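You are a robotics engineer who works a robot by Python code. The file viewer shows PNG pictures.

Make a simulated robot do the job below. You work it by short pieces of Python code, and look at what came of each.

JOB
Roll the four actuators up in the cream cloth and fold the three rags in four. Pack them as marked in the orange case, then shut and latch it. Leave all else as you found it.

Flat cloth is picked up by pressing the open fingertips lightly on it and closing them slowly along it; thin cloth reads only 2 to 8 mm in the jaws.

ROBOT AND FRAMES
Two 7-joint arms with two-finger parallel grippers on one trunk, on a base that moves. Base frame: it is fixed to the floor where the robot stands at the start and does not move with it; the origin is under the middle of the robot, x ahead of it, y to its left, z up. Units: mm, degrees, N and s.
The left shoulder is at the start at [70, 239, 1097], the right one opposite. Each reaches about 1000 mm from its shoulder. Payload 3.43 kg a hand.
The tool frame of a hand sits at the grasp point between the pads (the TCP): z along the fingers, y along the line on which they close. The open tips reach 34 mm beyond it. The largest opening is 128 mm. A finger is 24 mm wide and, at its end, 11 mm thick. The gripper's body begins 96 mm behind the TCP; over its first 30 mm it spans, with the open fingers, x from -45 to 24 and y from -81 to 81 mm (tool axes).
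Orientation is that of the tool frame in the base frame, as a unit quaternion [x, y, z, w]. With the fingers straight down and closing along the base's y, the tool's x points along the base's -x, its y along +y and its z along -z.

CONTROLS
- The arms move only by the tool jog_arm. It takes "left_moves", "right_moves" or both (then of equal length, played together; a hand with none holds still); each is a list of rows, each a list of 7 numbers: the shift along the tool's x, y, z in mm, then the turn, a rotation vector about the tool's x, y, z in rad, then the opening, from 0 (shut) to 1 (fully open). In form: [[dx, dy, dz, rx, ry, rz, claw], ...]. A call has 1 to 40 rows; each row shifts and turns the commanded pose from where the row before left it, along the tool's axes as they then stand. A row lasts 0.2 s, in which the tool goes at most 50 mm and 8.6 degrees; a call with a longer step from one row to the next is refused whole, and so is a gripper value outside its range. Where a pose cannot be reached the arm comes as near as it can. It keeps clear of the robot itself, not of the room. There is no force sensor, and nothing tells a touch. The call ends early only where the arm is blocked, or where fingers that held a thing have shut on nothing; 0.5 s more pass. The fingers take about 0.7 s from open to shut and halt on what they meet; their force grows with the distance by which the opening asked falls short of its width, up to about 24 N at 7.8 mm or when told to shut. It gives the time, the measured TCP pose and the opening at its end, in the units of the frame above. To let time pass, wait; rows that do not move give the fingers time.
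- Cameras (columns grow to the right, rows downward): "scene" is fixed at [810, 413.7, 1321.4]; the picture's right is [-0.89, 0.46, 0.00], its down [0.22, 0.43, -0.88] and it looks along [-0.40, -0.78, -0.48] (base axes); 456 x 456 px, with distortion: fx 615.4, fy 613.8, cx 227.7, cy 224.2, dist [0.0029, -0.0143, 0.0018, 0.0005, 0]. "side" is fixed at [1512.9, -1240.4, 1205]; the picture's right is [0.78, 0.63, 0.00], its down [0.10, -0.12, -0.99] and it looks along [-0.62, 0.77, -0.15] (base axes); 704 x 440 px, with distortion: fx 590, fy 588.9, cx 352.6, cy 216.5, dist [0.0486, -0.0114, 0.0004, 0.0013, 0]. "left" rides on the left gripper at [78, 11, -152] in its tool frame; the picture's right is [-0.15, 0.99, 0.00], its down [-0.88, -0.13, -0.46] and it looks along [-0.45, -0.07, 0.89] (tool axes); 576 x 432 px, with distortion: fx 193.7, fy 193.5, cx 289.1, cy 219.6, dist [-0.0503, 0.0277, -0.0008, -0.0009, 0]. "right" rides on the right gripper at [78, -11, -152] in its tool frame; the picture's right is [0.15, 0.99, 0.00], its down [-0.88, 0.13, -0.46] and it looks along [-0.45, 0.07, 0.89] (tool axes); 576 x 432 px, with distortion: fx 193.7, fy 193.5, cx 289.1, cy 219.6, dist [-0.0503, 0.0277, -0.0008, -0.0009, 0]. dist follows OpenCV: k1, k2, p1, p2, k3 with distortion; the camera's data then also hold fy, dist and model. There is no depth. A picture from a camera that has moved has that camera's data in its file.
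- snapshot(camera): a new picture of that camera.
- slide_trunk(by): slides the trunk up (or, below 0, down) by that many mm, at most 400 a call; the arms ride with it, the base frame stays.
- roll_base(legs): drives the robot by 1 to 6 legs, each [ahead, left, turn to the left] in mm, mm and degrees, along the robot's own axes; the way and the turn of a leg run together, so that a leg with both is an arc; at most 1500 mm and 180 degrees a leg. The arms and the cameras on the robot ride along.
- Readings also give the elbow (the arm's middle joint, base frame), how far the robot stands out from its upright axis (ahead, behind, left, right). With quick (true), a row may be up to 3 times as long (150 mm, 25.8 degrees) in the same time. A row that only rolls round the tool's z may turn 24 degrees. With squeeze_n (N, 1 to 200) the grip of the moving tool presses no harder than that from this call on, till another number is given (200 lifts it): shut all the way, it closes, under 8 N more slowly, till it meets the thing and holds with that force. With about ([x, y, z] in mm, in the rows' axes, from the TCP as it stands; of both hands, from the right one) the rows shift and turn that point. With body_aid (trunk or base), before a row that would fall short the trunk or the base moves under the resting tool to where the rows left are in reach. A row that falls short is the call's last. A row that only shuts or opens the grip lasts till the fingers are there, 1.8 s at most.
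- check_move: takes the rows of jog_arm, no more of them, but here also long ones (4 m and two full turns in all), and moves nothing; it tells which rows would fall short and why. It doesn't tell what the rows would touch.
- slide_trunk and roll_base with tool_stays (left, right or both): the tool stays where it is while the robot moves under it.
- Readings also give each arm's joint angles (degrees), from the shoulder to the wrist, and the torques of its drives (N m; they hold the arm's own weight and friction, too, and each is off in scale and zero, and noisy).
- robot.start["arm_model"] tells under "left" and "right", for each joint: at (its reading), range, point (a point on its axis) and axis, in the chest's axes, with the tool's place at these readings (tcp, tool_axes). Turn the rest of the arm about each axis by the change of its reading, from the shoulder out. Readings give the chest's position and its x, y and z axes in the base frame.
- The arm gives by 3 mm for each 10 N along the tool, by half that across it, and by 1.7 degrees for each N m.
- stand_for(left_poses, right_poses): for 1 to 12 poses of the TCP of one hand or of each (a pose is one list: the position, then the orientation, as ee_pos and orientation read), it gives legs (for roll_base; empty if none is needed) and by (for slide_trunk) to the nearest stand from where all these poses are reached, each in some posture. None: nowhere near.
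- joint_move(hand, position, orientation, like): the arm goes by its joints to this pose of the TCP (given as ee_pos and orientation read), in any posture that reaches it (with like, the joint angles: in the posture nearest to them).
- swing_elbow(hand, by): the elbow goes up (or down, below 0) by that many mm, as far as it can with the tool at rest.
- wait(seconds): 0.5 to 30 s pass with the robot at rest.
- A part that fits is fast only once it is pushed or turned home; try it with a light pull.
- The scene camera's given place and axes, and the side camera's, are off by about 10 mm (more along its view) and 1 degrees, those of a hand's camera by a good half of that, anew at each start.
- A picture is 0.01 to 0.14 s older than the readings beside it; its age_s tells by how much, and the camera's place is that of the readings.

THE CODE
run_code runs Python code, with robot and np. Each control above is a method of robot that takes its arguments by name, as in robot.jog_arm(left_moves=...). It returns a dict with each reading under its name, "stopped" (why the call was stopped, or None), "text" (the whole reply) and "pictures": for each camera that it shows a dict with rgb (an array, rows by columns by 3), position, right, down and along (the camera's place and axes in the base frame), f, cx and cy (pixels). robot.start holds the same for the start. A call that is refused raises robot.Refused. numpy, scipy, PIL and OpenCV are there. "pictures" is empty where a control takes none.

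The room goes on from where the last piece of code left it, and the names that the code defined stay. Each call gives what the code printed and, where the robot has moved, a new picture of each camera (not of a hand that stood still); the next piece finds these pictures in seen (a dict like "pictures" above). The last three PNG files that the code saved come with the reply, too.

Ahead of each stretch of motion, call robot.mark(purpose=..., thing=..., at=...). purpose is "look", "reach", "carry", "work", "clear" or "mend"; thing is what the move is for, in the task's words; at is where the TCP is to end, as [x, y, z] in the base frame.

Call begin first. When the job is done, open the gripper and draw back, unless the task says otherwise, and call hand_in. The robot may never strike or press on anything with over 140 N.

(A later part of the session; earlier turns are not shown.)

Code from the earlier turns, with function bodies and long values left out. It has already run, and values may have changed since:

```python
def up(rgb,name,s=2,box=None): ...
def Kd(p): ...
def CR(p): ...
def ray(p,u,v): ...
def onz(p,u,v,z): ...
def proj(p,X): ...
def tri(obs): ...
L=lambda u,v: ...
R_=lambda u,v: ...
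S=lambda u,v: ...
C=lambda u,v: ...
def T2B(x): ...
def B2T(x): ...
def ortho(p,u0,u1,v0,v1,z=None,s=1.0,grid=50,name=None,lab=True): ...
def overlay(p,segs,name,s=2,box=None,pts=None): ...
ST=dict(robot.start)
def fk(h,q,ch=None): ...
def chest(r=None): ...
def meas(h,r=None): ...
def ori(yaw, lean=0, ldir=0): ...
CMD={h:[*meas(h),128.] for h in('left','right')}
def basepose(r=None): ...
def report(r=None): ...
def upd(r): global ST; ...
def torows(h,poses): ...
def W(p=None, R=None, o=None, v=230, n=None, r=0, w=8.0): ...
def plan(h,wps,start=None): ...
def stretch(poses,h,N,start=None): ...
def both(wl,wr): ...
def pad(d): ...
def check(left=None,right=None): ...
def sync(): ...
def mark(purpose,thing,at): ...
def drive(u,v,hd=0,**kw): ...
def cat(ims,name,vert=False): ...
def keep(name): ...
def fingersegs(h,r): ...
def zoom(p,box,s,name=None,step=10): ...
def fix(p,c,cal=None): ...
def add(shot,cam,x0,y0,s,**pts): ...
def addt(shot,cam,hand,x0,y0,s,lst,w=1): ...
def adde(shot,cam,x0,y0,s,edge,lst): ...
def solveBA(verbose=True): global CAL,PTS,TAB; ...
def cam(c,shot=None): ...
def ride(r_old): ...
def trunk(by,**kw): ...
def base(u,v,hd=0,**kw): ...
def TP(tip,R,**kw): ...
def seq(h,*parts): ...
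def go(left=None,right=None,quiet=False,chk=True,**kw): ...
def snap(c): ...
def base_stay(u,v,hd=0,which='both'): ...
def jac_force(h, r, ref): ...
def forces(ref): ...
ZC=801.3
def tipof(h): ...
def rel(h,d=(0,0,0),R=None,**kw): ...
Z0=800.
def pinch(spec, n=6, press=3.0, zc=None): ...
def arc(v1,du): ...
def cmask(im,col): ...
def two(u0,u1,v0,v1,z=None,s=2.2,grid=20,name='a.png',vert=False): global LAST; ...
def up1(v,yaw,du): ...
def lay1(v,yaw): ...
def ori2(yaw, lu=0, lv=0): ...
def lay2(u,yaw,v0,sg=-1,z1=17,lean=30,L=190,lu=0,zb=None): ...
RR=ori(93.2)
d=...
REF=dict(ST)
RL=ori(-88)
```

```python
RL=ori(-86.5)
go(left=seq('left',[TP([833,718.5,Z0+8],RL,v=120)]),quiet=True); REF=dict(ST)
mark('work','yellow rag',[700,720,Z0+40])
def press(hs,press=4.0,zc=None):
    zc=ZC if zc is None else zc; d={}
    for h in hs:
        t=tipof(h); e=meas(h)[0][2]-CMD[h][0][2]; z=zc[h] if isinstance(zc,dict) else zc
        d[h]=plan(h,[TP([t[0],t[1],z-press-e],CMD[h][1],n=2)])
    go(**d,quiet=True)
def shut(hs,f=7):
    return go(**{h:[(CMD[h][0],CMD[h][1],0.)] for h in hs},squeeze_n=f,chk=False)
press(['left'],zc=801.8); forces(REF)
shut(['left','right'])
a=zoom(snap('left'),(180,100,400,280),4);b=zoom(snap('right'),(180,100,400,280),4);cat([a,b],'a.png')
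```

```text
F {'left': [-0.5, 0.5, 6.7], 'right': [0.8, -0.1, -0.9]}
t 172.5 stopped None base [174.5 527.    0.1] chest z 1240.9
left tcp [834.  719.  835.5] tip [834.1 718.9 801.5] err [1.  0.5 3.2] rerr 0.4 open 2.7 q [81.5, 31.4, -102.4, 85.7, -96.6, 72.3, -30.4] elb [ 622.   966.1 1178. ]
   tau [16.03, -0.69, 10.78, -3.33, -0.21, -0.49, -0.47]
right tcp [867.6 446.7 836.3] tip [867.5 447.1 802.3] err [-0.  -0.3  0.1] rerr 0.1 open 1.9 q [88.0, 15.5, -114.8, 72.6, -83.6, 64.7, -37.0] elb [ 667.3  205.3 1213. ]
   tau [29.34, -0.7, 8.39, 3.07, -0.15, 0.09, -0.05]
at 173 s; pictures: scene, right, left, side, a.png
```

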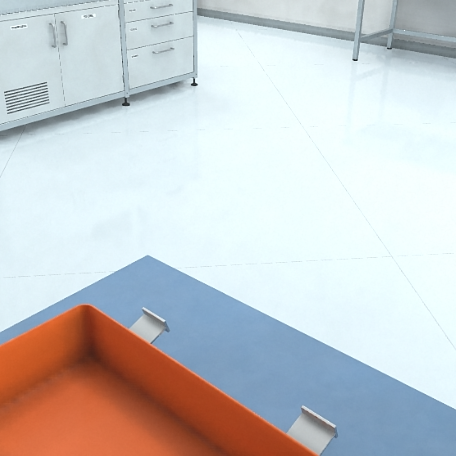

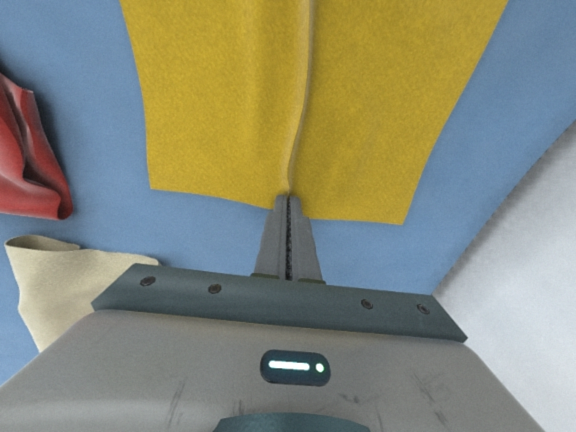

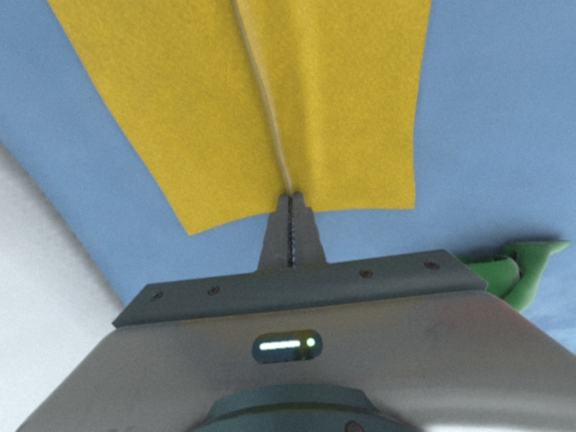

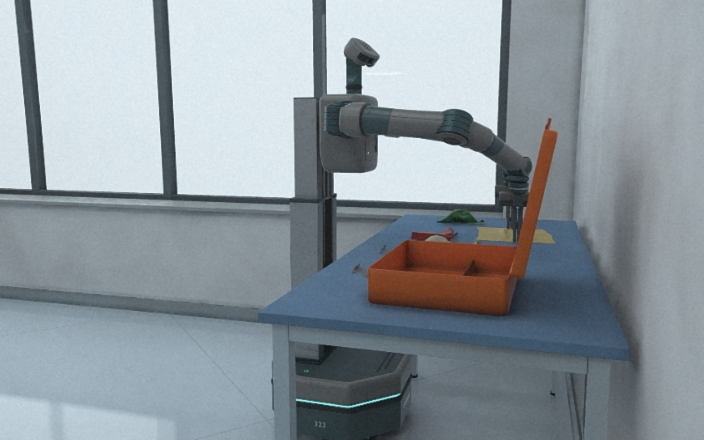

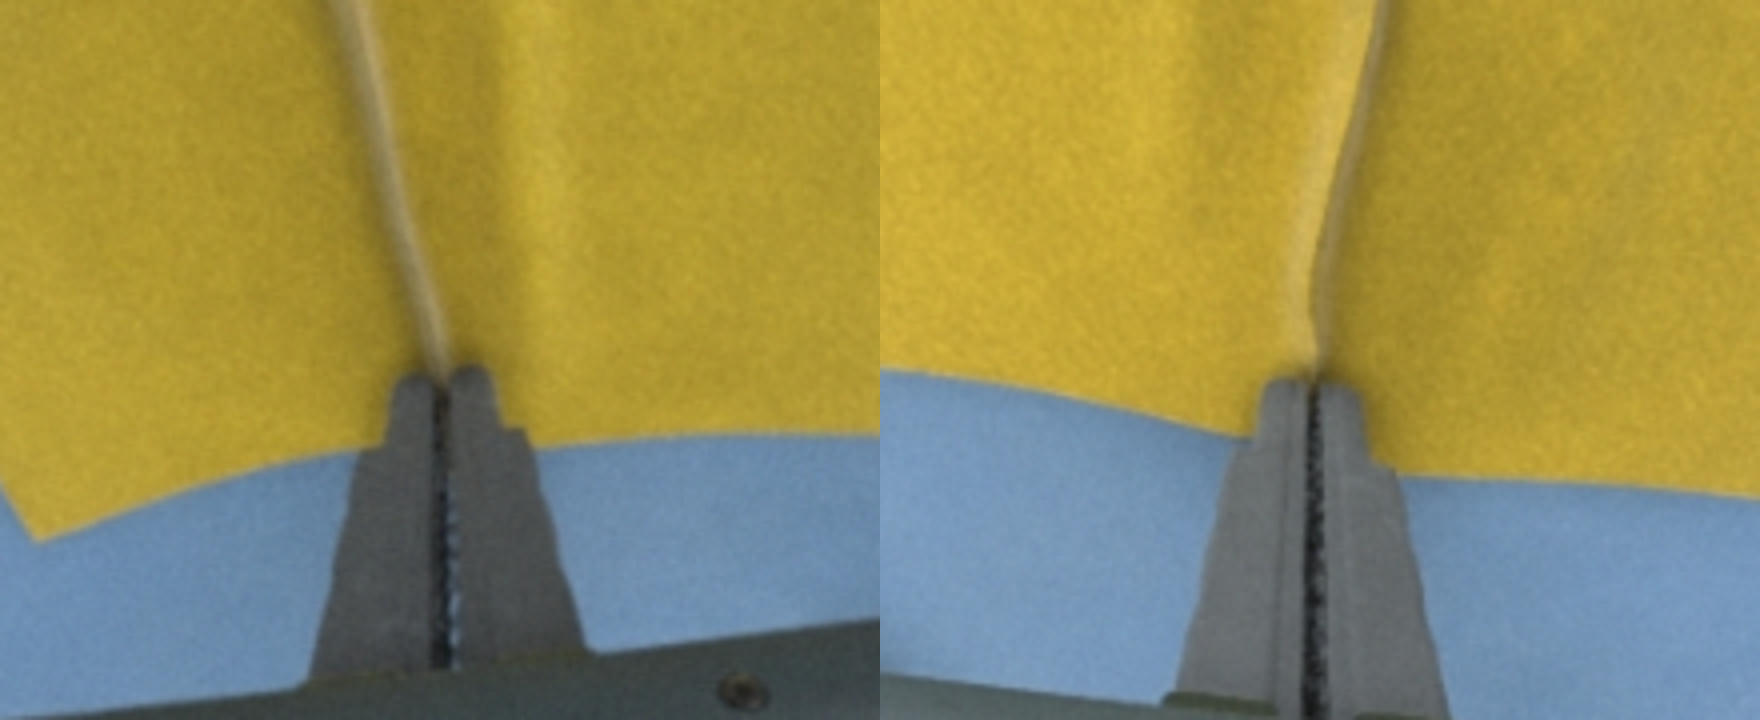

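```python
def up1(v,yaw,du,dz): return [TP([856+du,v,Z0+40+dz],ori(yaw*.5+np.sign(yaw)*45),v=150,r=20),TP([875+du*.5,v,Z0+110+dz],ori(np.sign(yaw)*90,4,180),v=170,r=30),TP([895,v,Z0+160+dz],ori(np.sign(yaw)*90,10,180),v=150)]
go(**both(up1(720,-86.8,-14,-8),up1(446,93.2,14,0)),squeeze_n=12)
zoom(snap('side'),(440,170,560,260),9,'c.png')
```

```text
t 174.5 stopped None base [174.5 527.    0.2] chest z 1247.4
left tcp [889.6 720.7 984.8] tip [895.5 720.7 951.3] err [ 0.5  0.7 -0.7] rerr 0.1 open 2.7 q [92.4, 32.6, -98.1, 87.8, -96.3, 77.6, -33.6] elb [ 623.3  974.3 1259. ]
   tau [20.71, -2.15, 15.17, -3.87, -0.21, -0.36, -0.32]
right tcp [889.1 445.9 993.1] tip [895.  445.8 959.6] err [ 0.  -0.1 -0.4] rerr 0.1 open 1.9 q [101.4, 19.4, -111.9, 84.0, -86.5, 68.8, -26.2] elb [ 655.6  177.7 1318. ]
   tau [31.0, -1.55, 9.81, 1.72, -0.36, -0.03, -0.01]
at 175 s; pictures: scene, right, left, side, c.png
```

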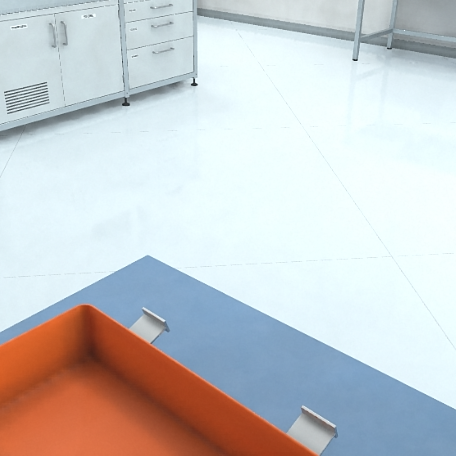

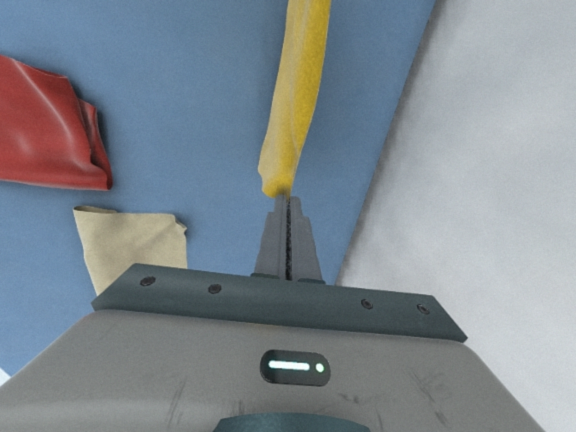

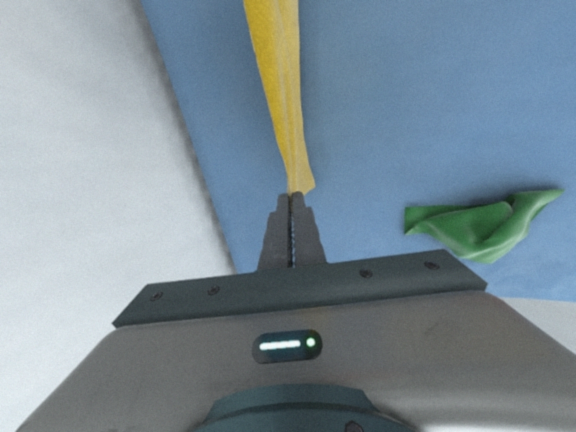

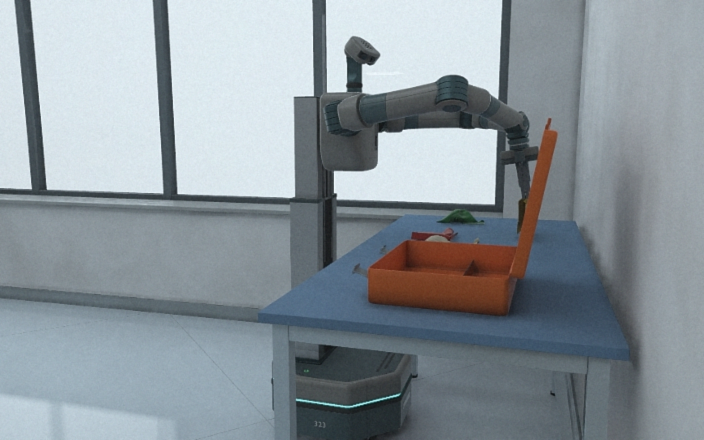

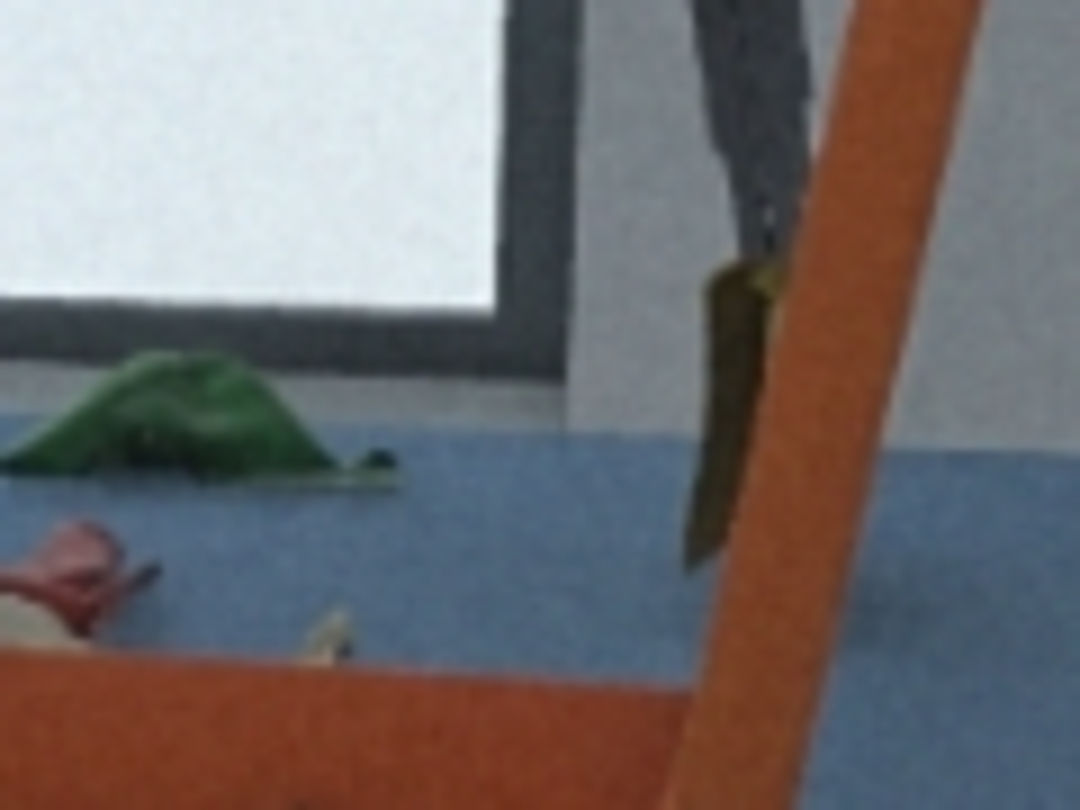

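```python
def lay1(v,yaw,dz,du): return [TP([822,v,Z0+114+dz],ori(yaw,22,180),v=130,r=30),TP([712+du,v,Z0+17],ori(yaw,42,180),v=130)]
go(**both(lay1(720,-90,-8,7),lay1(446,90,0,0)))
go(left=seq('left',[W(o=20,n=1)],[W(n=1)]),right=seq('right',[W(o=20,n=1)],[W(n=1)]),quiet=True,squeeze_n=200)
mark('clear','yellow rag',[760,700,Z0+120])
go(**both([TP([688,720,Z0+48],ori(-90,38,180),v=120,r=20),TP([760,710,Z0+100],ori(-90),o=44)],[TP([682,446,Z0+52],ori(90,38,180),v=120,r=20),TP([770,455,Z0+100],ori(90),o=44)]))
two(660,920,400,770)
```

```text
Traceback (most recent call last):
  File "code60", line 3, in <module>
    go(**both(lay1(720,-90,-8,7),lay1(446,90,0,0)))
    ~~^^^^^^^^^^^^^^^^^^^^^^^^^^^^^^^^^^^^^^^^^^^^^
  File "code18", line 7, in go
    if 'every row is in reach' not in t or 'short' in t: raise RuntimeError('not moved: '+t)
                                                         ^^^^^^^^^^^^^^^^^^^^^^^^^^^^^^^^^^^
RuntimeError: not moved: left hand would fall short: row 11 (row 11: joint 5 at its end (1 is at the shoulder); short by 11.0 mm and 2.0 degrees; another posture of the arm reaches the last pose; with body_aid the robot looks for a place from which the rows are in reach)
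at 176 s; pictures: scene, side
```

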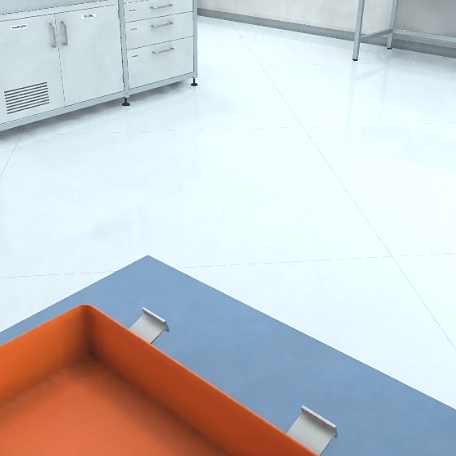

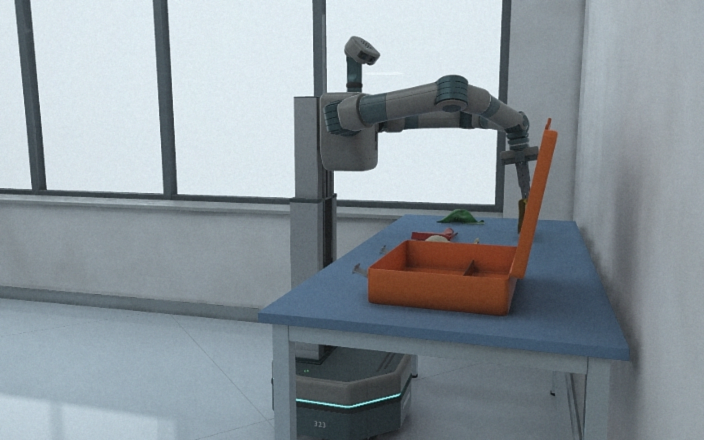

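```python
def lay1(v,yaw,dz,du): return [TP([822,v,Z0+114+dz],ori(yaw,20,180),v=130,r=30),TP([712+du,v,Z0+15],ori(yaw,33,180),v=130)]
go(**both(lay1(720,-90,-8,7),lay1(446,90,0,0)))
go(left=seq('left',[W(o=20,n=1)],[W(n=1)]),right=seq('right',[W(o=20,n=1)],[W(n=1)]),quiet=True,squeeze_n=200)
mark('clear','yellow rag',[760,700,Z0+120])
go(**both([TP([694,720,Z0+48],ori(-90,27,180),v=120,r=20),TP([760,710,Z0+100],ori(-90),o=44)],[TP([686,446,Z0+52],ori(90,27,180),v=120,r=20),TP([770,455,Z0+100],ori(90),o=44)]))
two(660,920,400,770)
```

```text
t 178.6 stopped None base [174.5 527.    0.1] chest z 1247.4
left tcp [700.5 721.  842.8] tip [719.2 721.  814.4] err [-0.   1.  -0.7] rerr 0.4 open 2.7 q [73.5, 43.5, -110.2, 131.2, -154.6, 80.1, 11.4] elb [ 559.8 1043.  1143. ]
   tau [13.74, 1.56, 11.82, -0.68, -0.58, -0.16, -0.29]
right tcp [693.7 446.1 842.9] tip [712.1 446.1 814.3] err [ 0.2  0.1 -0.6] rerr 0.2 open 1.9 q [86.9, 20.8, -125.9, 127.4, -147.5, 79.8, 34.1] elb [ 655.3  163.8 1206. ]
   tau [23.28, -0.92, 8.32, 6.32, -0.53, 0.24, -0.09]
t 181.3 stopped None base [174.5 527.    0.2] chest z 1248.7
left tcp [760.3 710.5 933.3] tip [760.3 710.5 899.3] err [ 0.3  0.5 -0.7] rerr 0.1 open 43.7 q [89.1, 37.4, -100.8, 105.7, -94.1, 79.3, -21.4] elb [ 603.7 1005.2 1237. ]
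   tau [18.17, -1.15, 14.98, -3.05, -0.06, -0.34, -0.38]
right tcp [769.  454.9 933.1] tip [768.9 455.  899.1] err [-1.  -0.1 -0.9] rerr 0.3 open 44.1 q [98.5, 21.9, -114.3, 99.7, -85.6, 67.7, -14.8] elb [ 653.3  159.1 1296. ]
   tau [28.54, -0.92, 9.86, 3.23, -0.21, -0.12, -0.01]
at 181 s; pictures: scene, right, left, side, a.png
```

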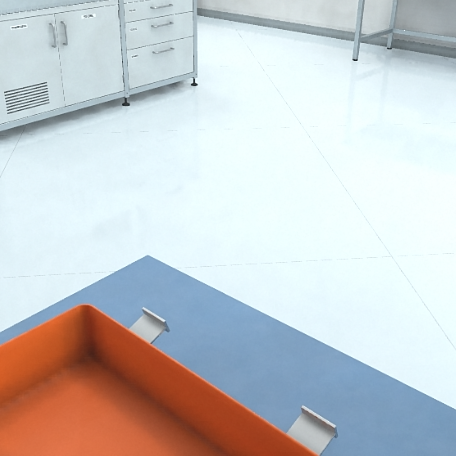

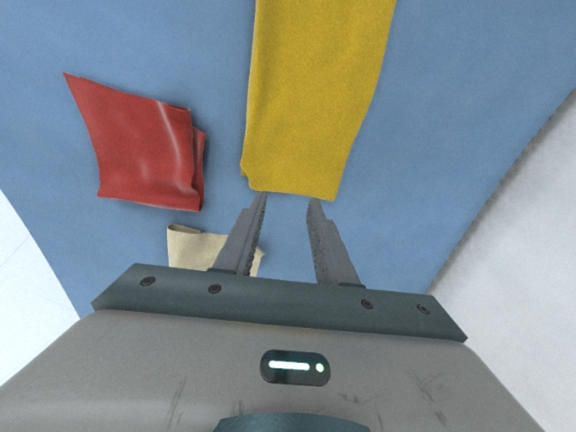

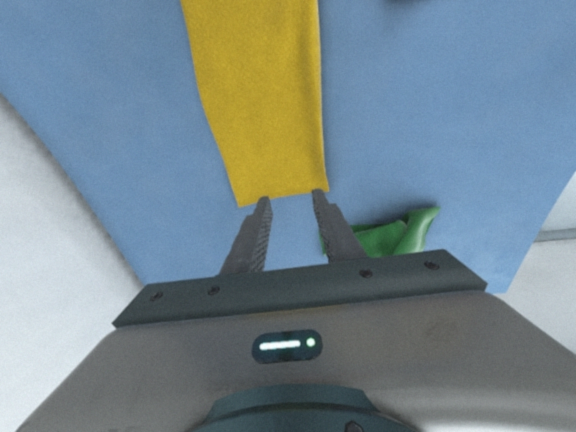

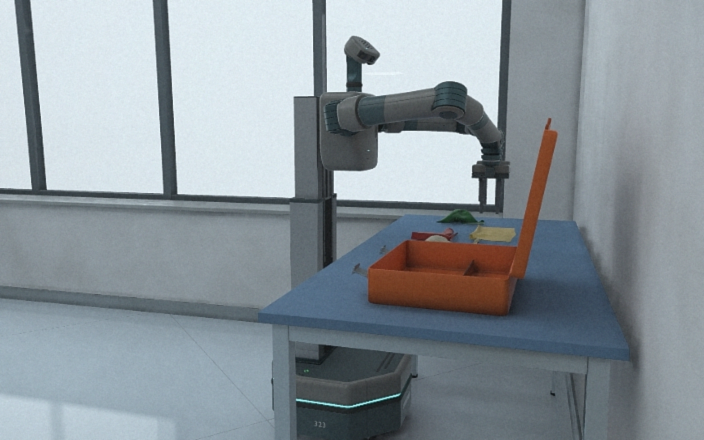

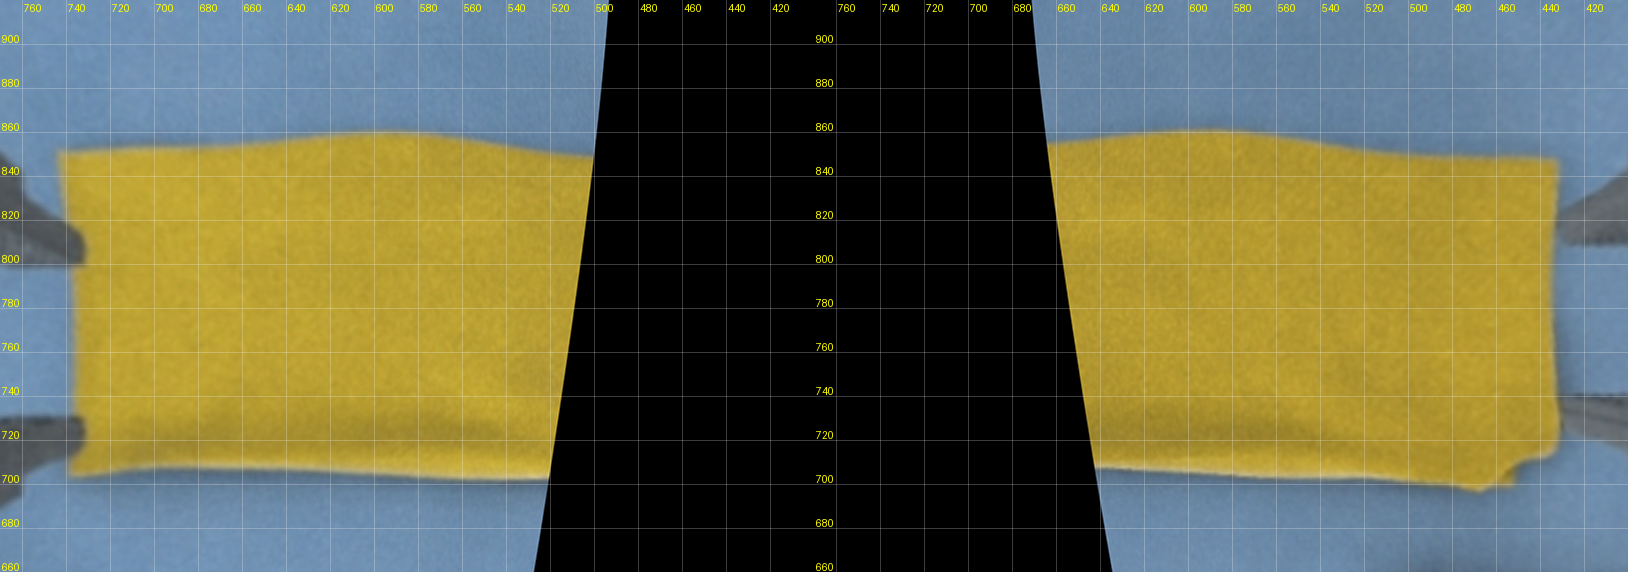

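```python
mark('reach','yellow rag',[714,590,Z0+34])
RN=ori(180);RF=ori(0)
d=both([TP([708,690,Z0+70],RN,o=42,r=40),TP([714,590,Z0+25],RN)],[TP([838,480,Z0+70],RF,o=42,r=40),TP([831,591,Z0+25],RF)])
go(**d); REF=dict(ST)
two(660,920,400,770)
```

```text
t 184.9 stopped None base [174.5 527.    0.2] chest z 1247.6
left tcp [714.1 590.3 857.6] tip [714.1 590.4 823.6] err [ 0.1  0.3 -1.4] rerr 0.3 open 43.7 q [83.7, 22.7, -105.8, 105.7, -101.4, 74.3, -94.7] elb [ 648.5  907.5 1194. ]
   tau [17.98, -1.06, 15.47, -2.96, -0.1, -0.42, -0.53]
right tcp [830.6 591.1 858.2] tip [830.6 591.  824.2] err [-0.4  0.1 -0.8] rerr 0.3 open 44.1 q [90.0, 0.1, -116.6, 69.0, -80.1, 65.3, 66.7] elb [ 674.9  320.2 1233. ]
   tau [30.26, -0.64, 8.83, 2.45, -0.26, -0.11, 0.0]
at 185 s; pictures: scene, right, left, side, a.png
```

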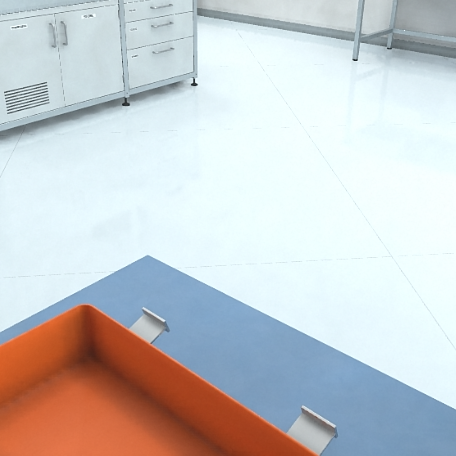

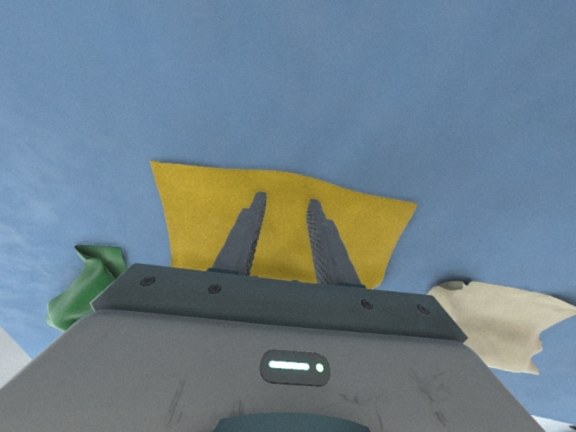

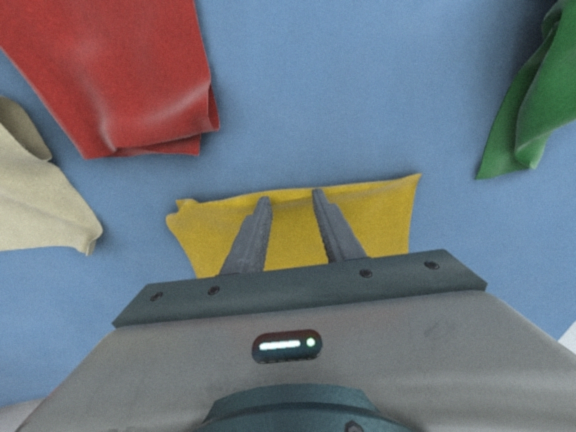

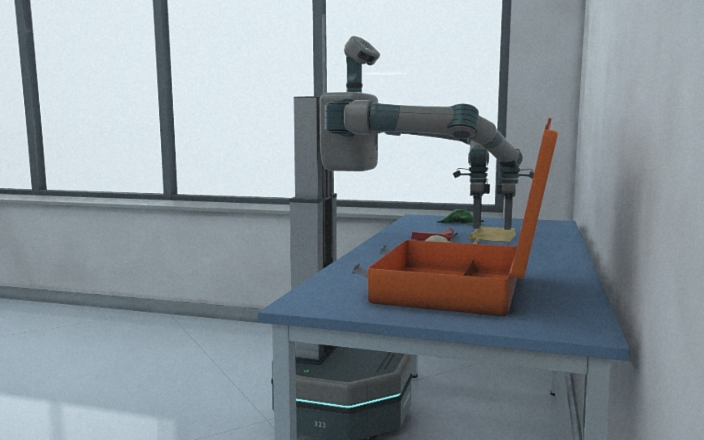

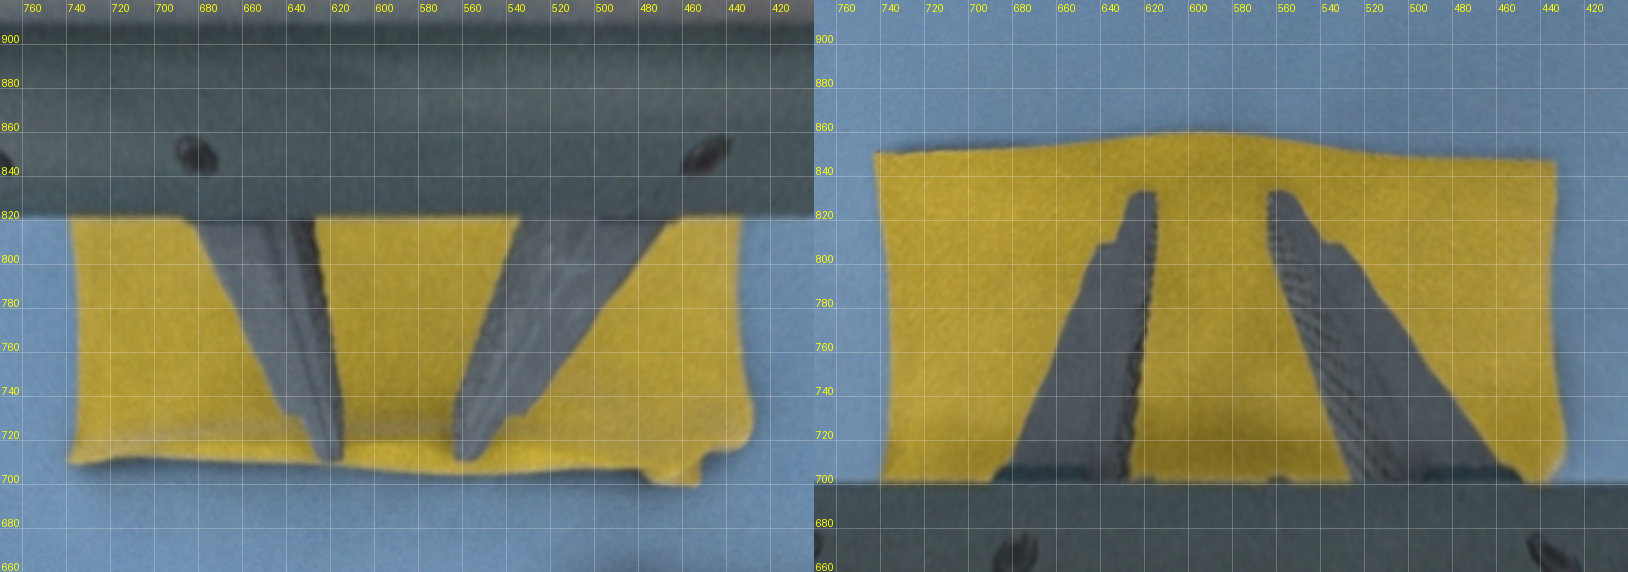

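```python
mark('work','yellow rag',[770,400,Z0+40])
go(**both([TP([715.5,589.5,Z0+10],RN,v=100)],[TP([832.5,590.5,Z0+10],RF,v=100)]),quiet=True)
press(['left','right'],zc=802.6); forces(REF)
shut(['left','right'])
a=zoom(snap('left'),(150,130,430,280),3);b=zoom(snap('right'),(150,130,430,280),3);cat([a,b],'a.png')
```

```text
F {'left': [0.7, -0.2, 5.7], 'right': [0.0, -0.3, 8.6]}
t 189.8 stopped None base [174.5 527.    0.1] chest z 1247.6
left tcp [715.7 589.4 836. ] tip [716.  589.4 802. ] err [ 0.2 -0.1  2. ] rerr 0.5 open 0.0 q [81.7, 22.3, -106.6, 103.9, -103.4, 72.9, -95.3] elb [ 647.4  904.7 1180. ]
   tau [16.44, -0.89, 11.44, -2.51, 0.21, -0.3, -0.48]
right tcp [832.2 589.8 836.7] tip [832.2 589.9 802.7] err [-0.3 -0.7  3.5] rerr 0.1 open 6.1 q [87.8, -0.4, -117.1, 66.8, -81.0, 64.2, 65.8] elb [ 674.2  323.8 1216. ]
   tau [25.28, -2.13, 7.22, 2.41, -0.32, -0.52, -0.07]
at 190 s; pictures: scene, right, left, side, a.png
```

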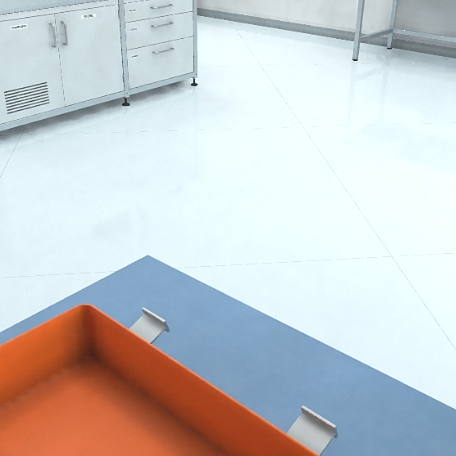

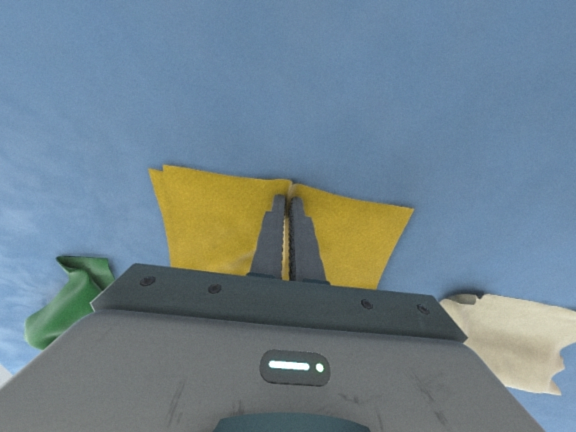

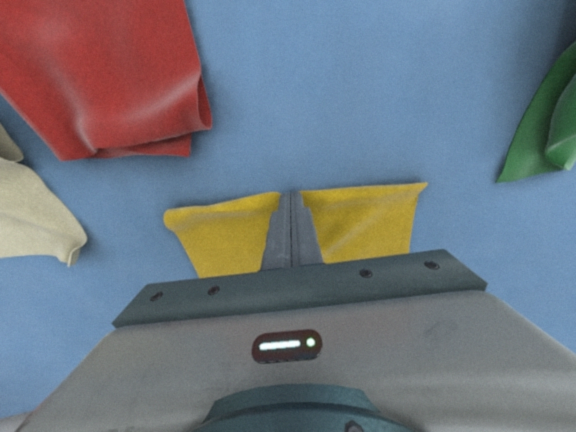

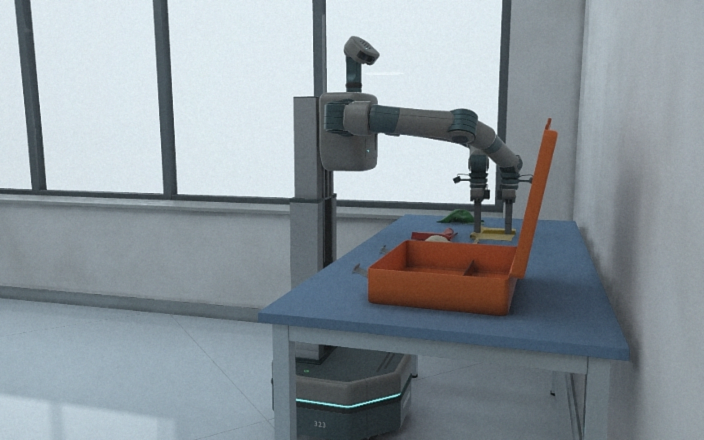

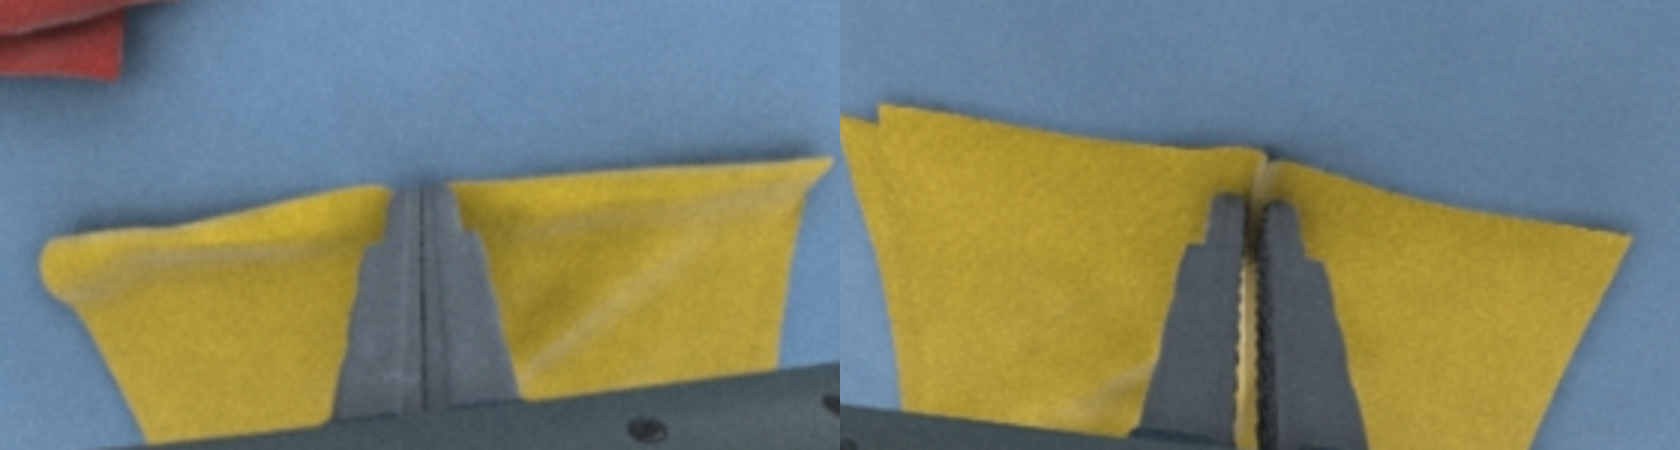

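```python
two(660,920,400,770)
zoom(snap('side'),(440,205,540,255),12,'c.png')
```

```text
at 190 s; pictures: a.png, c.png
```

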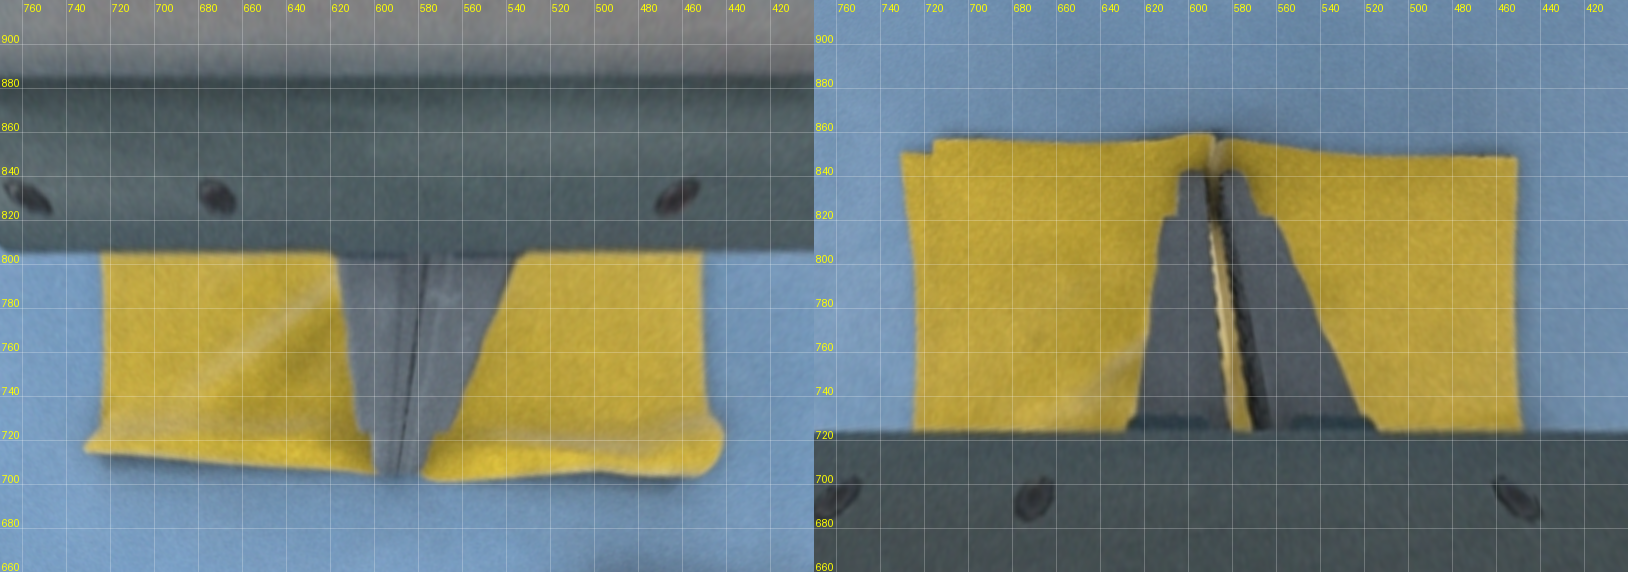

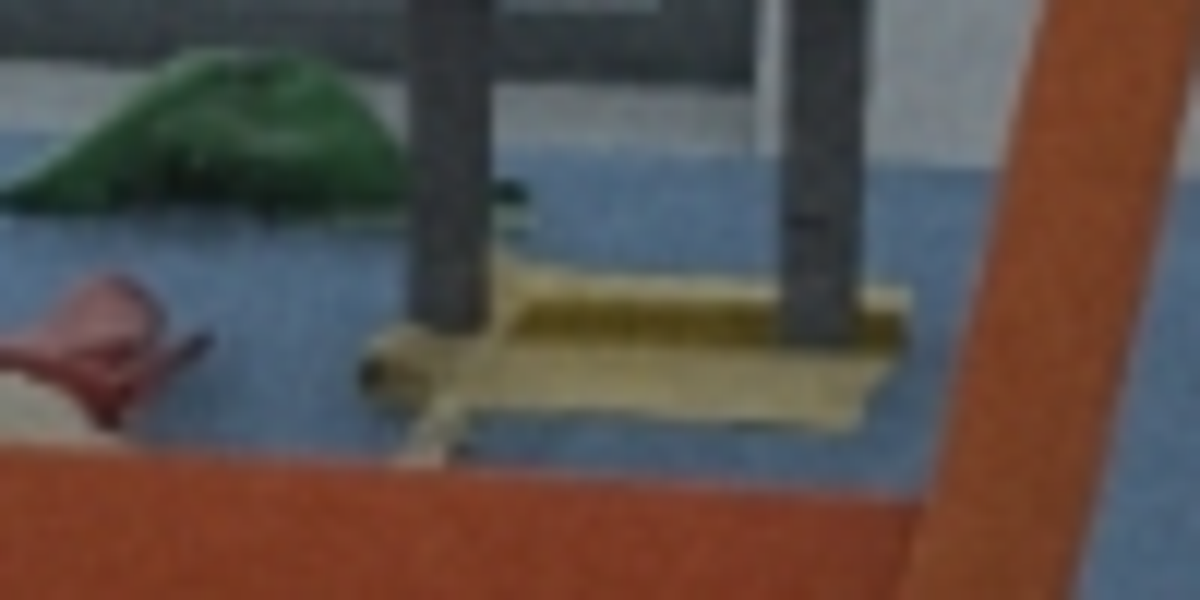

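```python
mark('mend','yellow rag',[720,588,Z0+36])
go(left=seq('left',[TP([716,589,Z0+30],RN,v=120)]),quiet=True)
go(left=seq('left',[TP([719,588,Z0+30],RN,o=40,n=1)],[W(n=1)]),squeeze_n=200); REF=dict(ST)
two(660,920,400,770)
a=zoom(LAST['left'],(150,130,430,280),5,'b.png')
```

```text
t 192.0 stopped None base [174.5 527.    0.1] chest z 1247.6
left tcp [719.4 588.6 863.2] tip [719.6 588.6 829.2] err [ 0.4  0.6 -0.8] rerr 0.3 open 39.9 q [83.9, 22.7, -105.1, 104.9, -100.8, 74.7, -95.6] elb [ 649.1  906.1 1196. ]
   tau [18.83, -1.51, 15.29, -2.84, -0.05, -0.34, -0.55]
right tcp [832.5 590.1 836.7] tip [832.4 590.1 802.7] err [-0.  -0.4  3.5] rerr 0.2 open 6.1 q [87.8, -0.4, -117.1, 66.8, -81.0, 64.2, 65.8] elb [ 674.2  323.8 1217. ]
   tau [25.46, -1.82, 6.87, 2.82, -0.29, -0.58, -0.05]
at 192 s; pictures: scene, left, side, a.png, b.png
```

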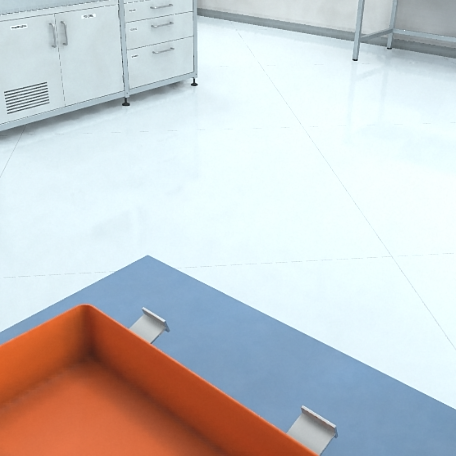

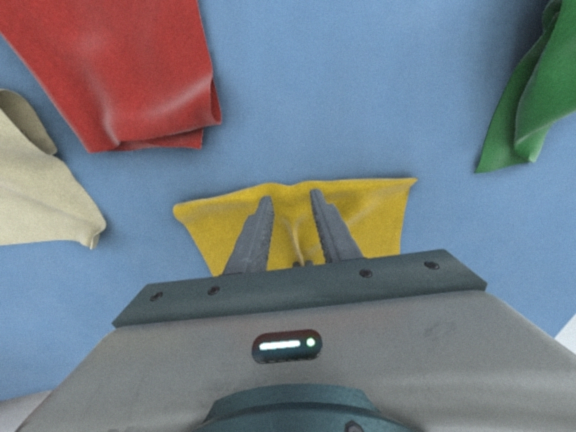

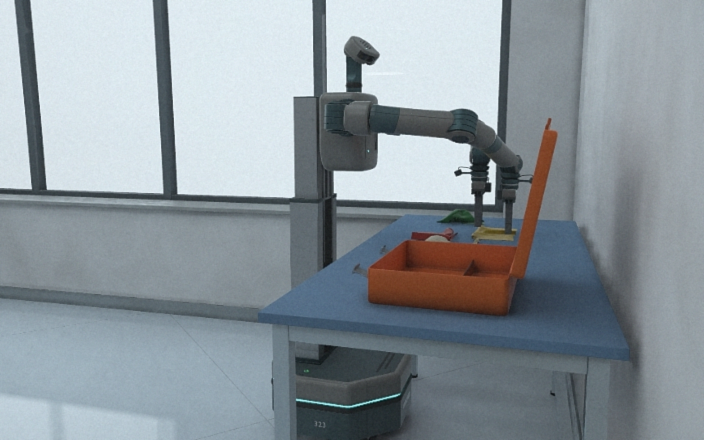

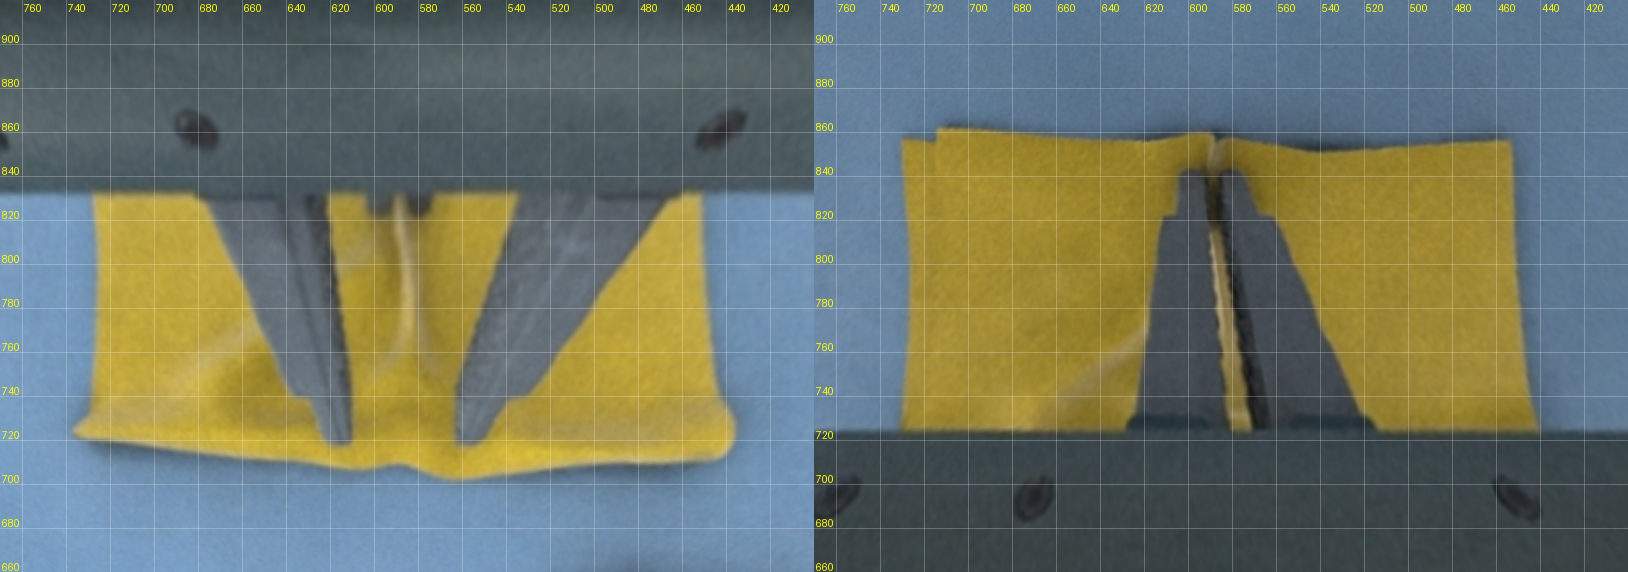

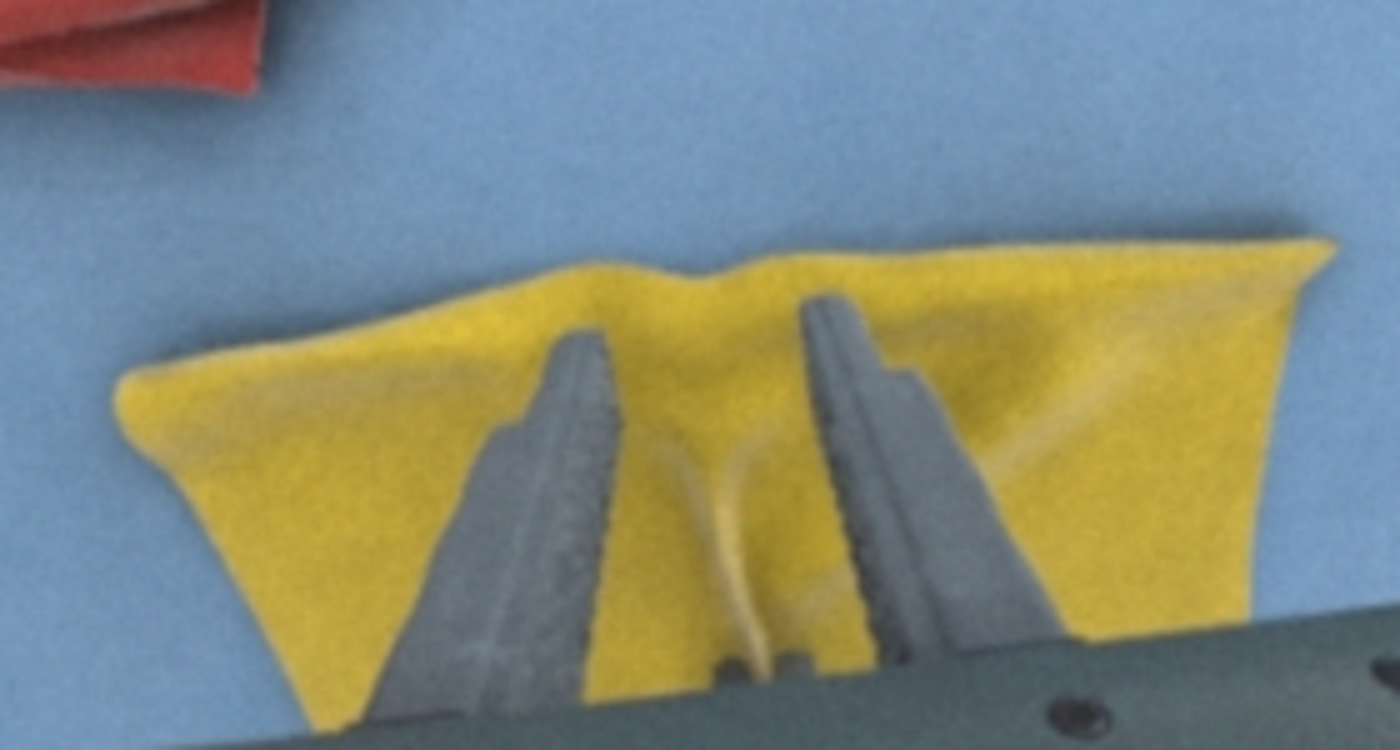

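```python
go(left=seq('left',[TP([721,586.5,Z0+10],RN,v=100)]),quiet=True)
press(['left'],press=7.5,zc=802.2); forces(REF)
def shut2(hs,steps=(.75,.5,.33,0),f=15):
    return go(**{h:[(CMD[h][0],CMD[h][1],(max(CMD[h][2]*s,13) if s else 0.)) for s in steps] for h in hs},squeeze_n=f,chk=False)
shut2(['left'])
a=zoom(snap('left'),(150,130,430,280),5,'b.png')
```

```text
F {'left': [0.1, 1.3, 16.3], 'right': [1.3, 0.1, -0.8]}
t 195.9 stopped None base [174.5 527.    0.2] chest z 1247.5
left tcp [723.1 586.5 835.9] tip [723.3 586.4 801.9] err [2.1 0.  6.3] rerr 0.3 open 5.7 q [81.9, 21.7, -106.7, 102.0, -102.3, 72.4, -96.9] elb [ 649.5  899.5 1181. ]
   tau [12.47, -1.31, 7.43, -3.88, -0.05, -0.64, -0.42]
right tcp [832.2 590.2 836.7] tip [832.2 590.3 802.7] err [-0.3 -0.3  3.5] rerr 0.2 open 6.1 q [87.7, -0.5, -117.1, 66.6, -81.0, 64.2, 65.7] elb [ 673.3  324.2 1216. ]
   tau [24.95, -1.86, 7.03, 2.95, -0.15, -0.42, -0.05]
at 196 s; pictures: scene, left, side, b.png
```

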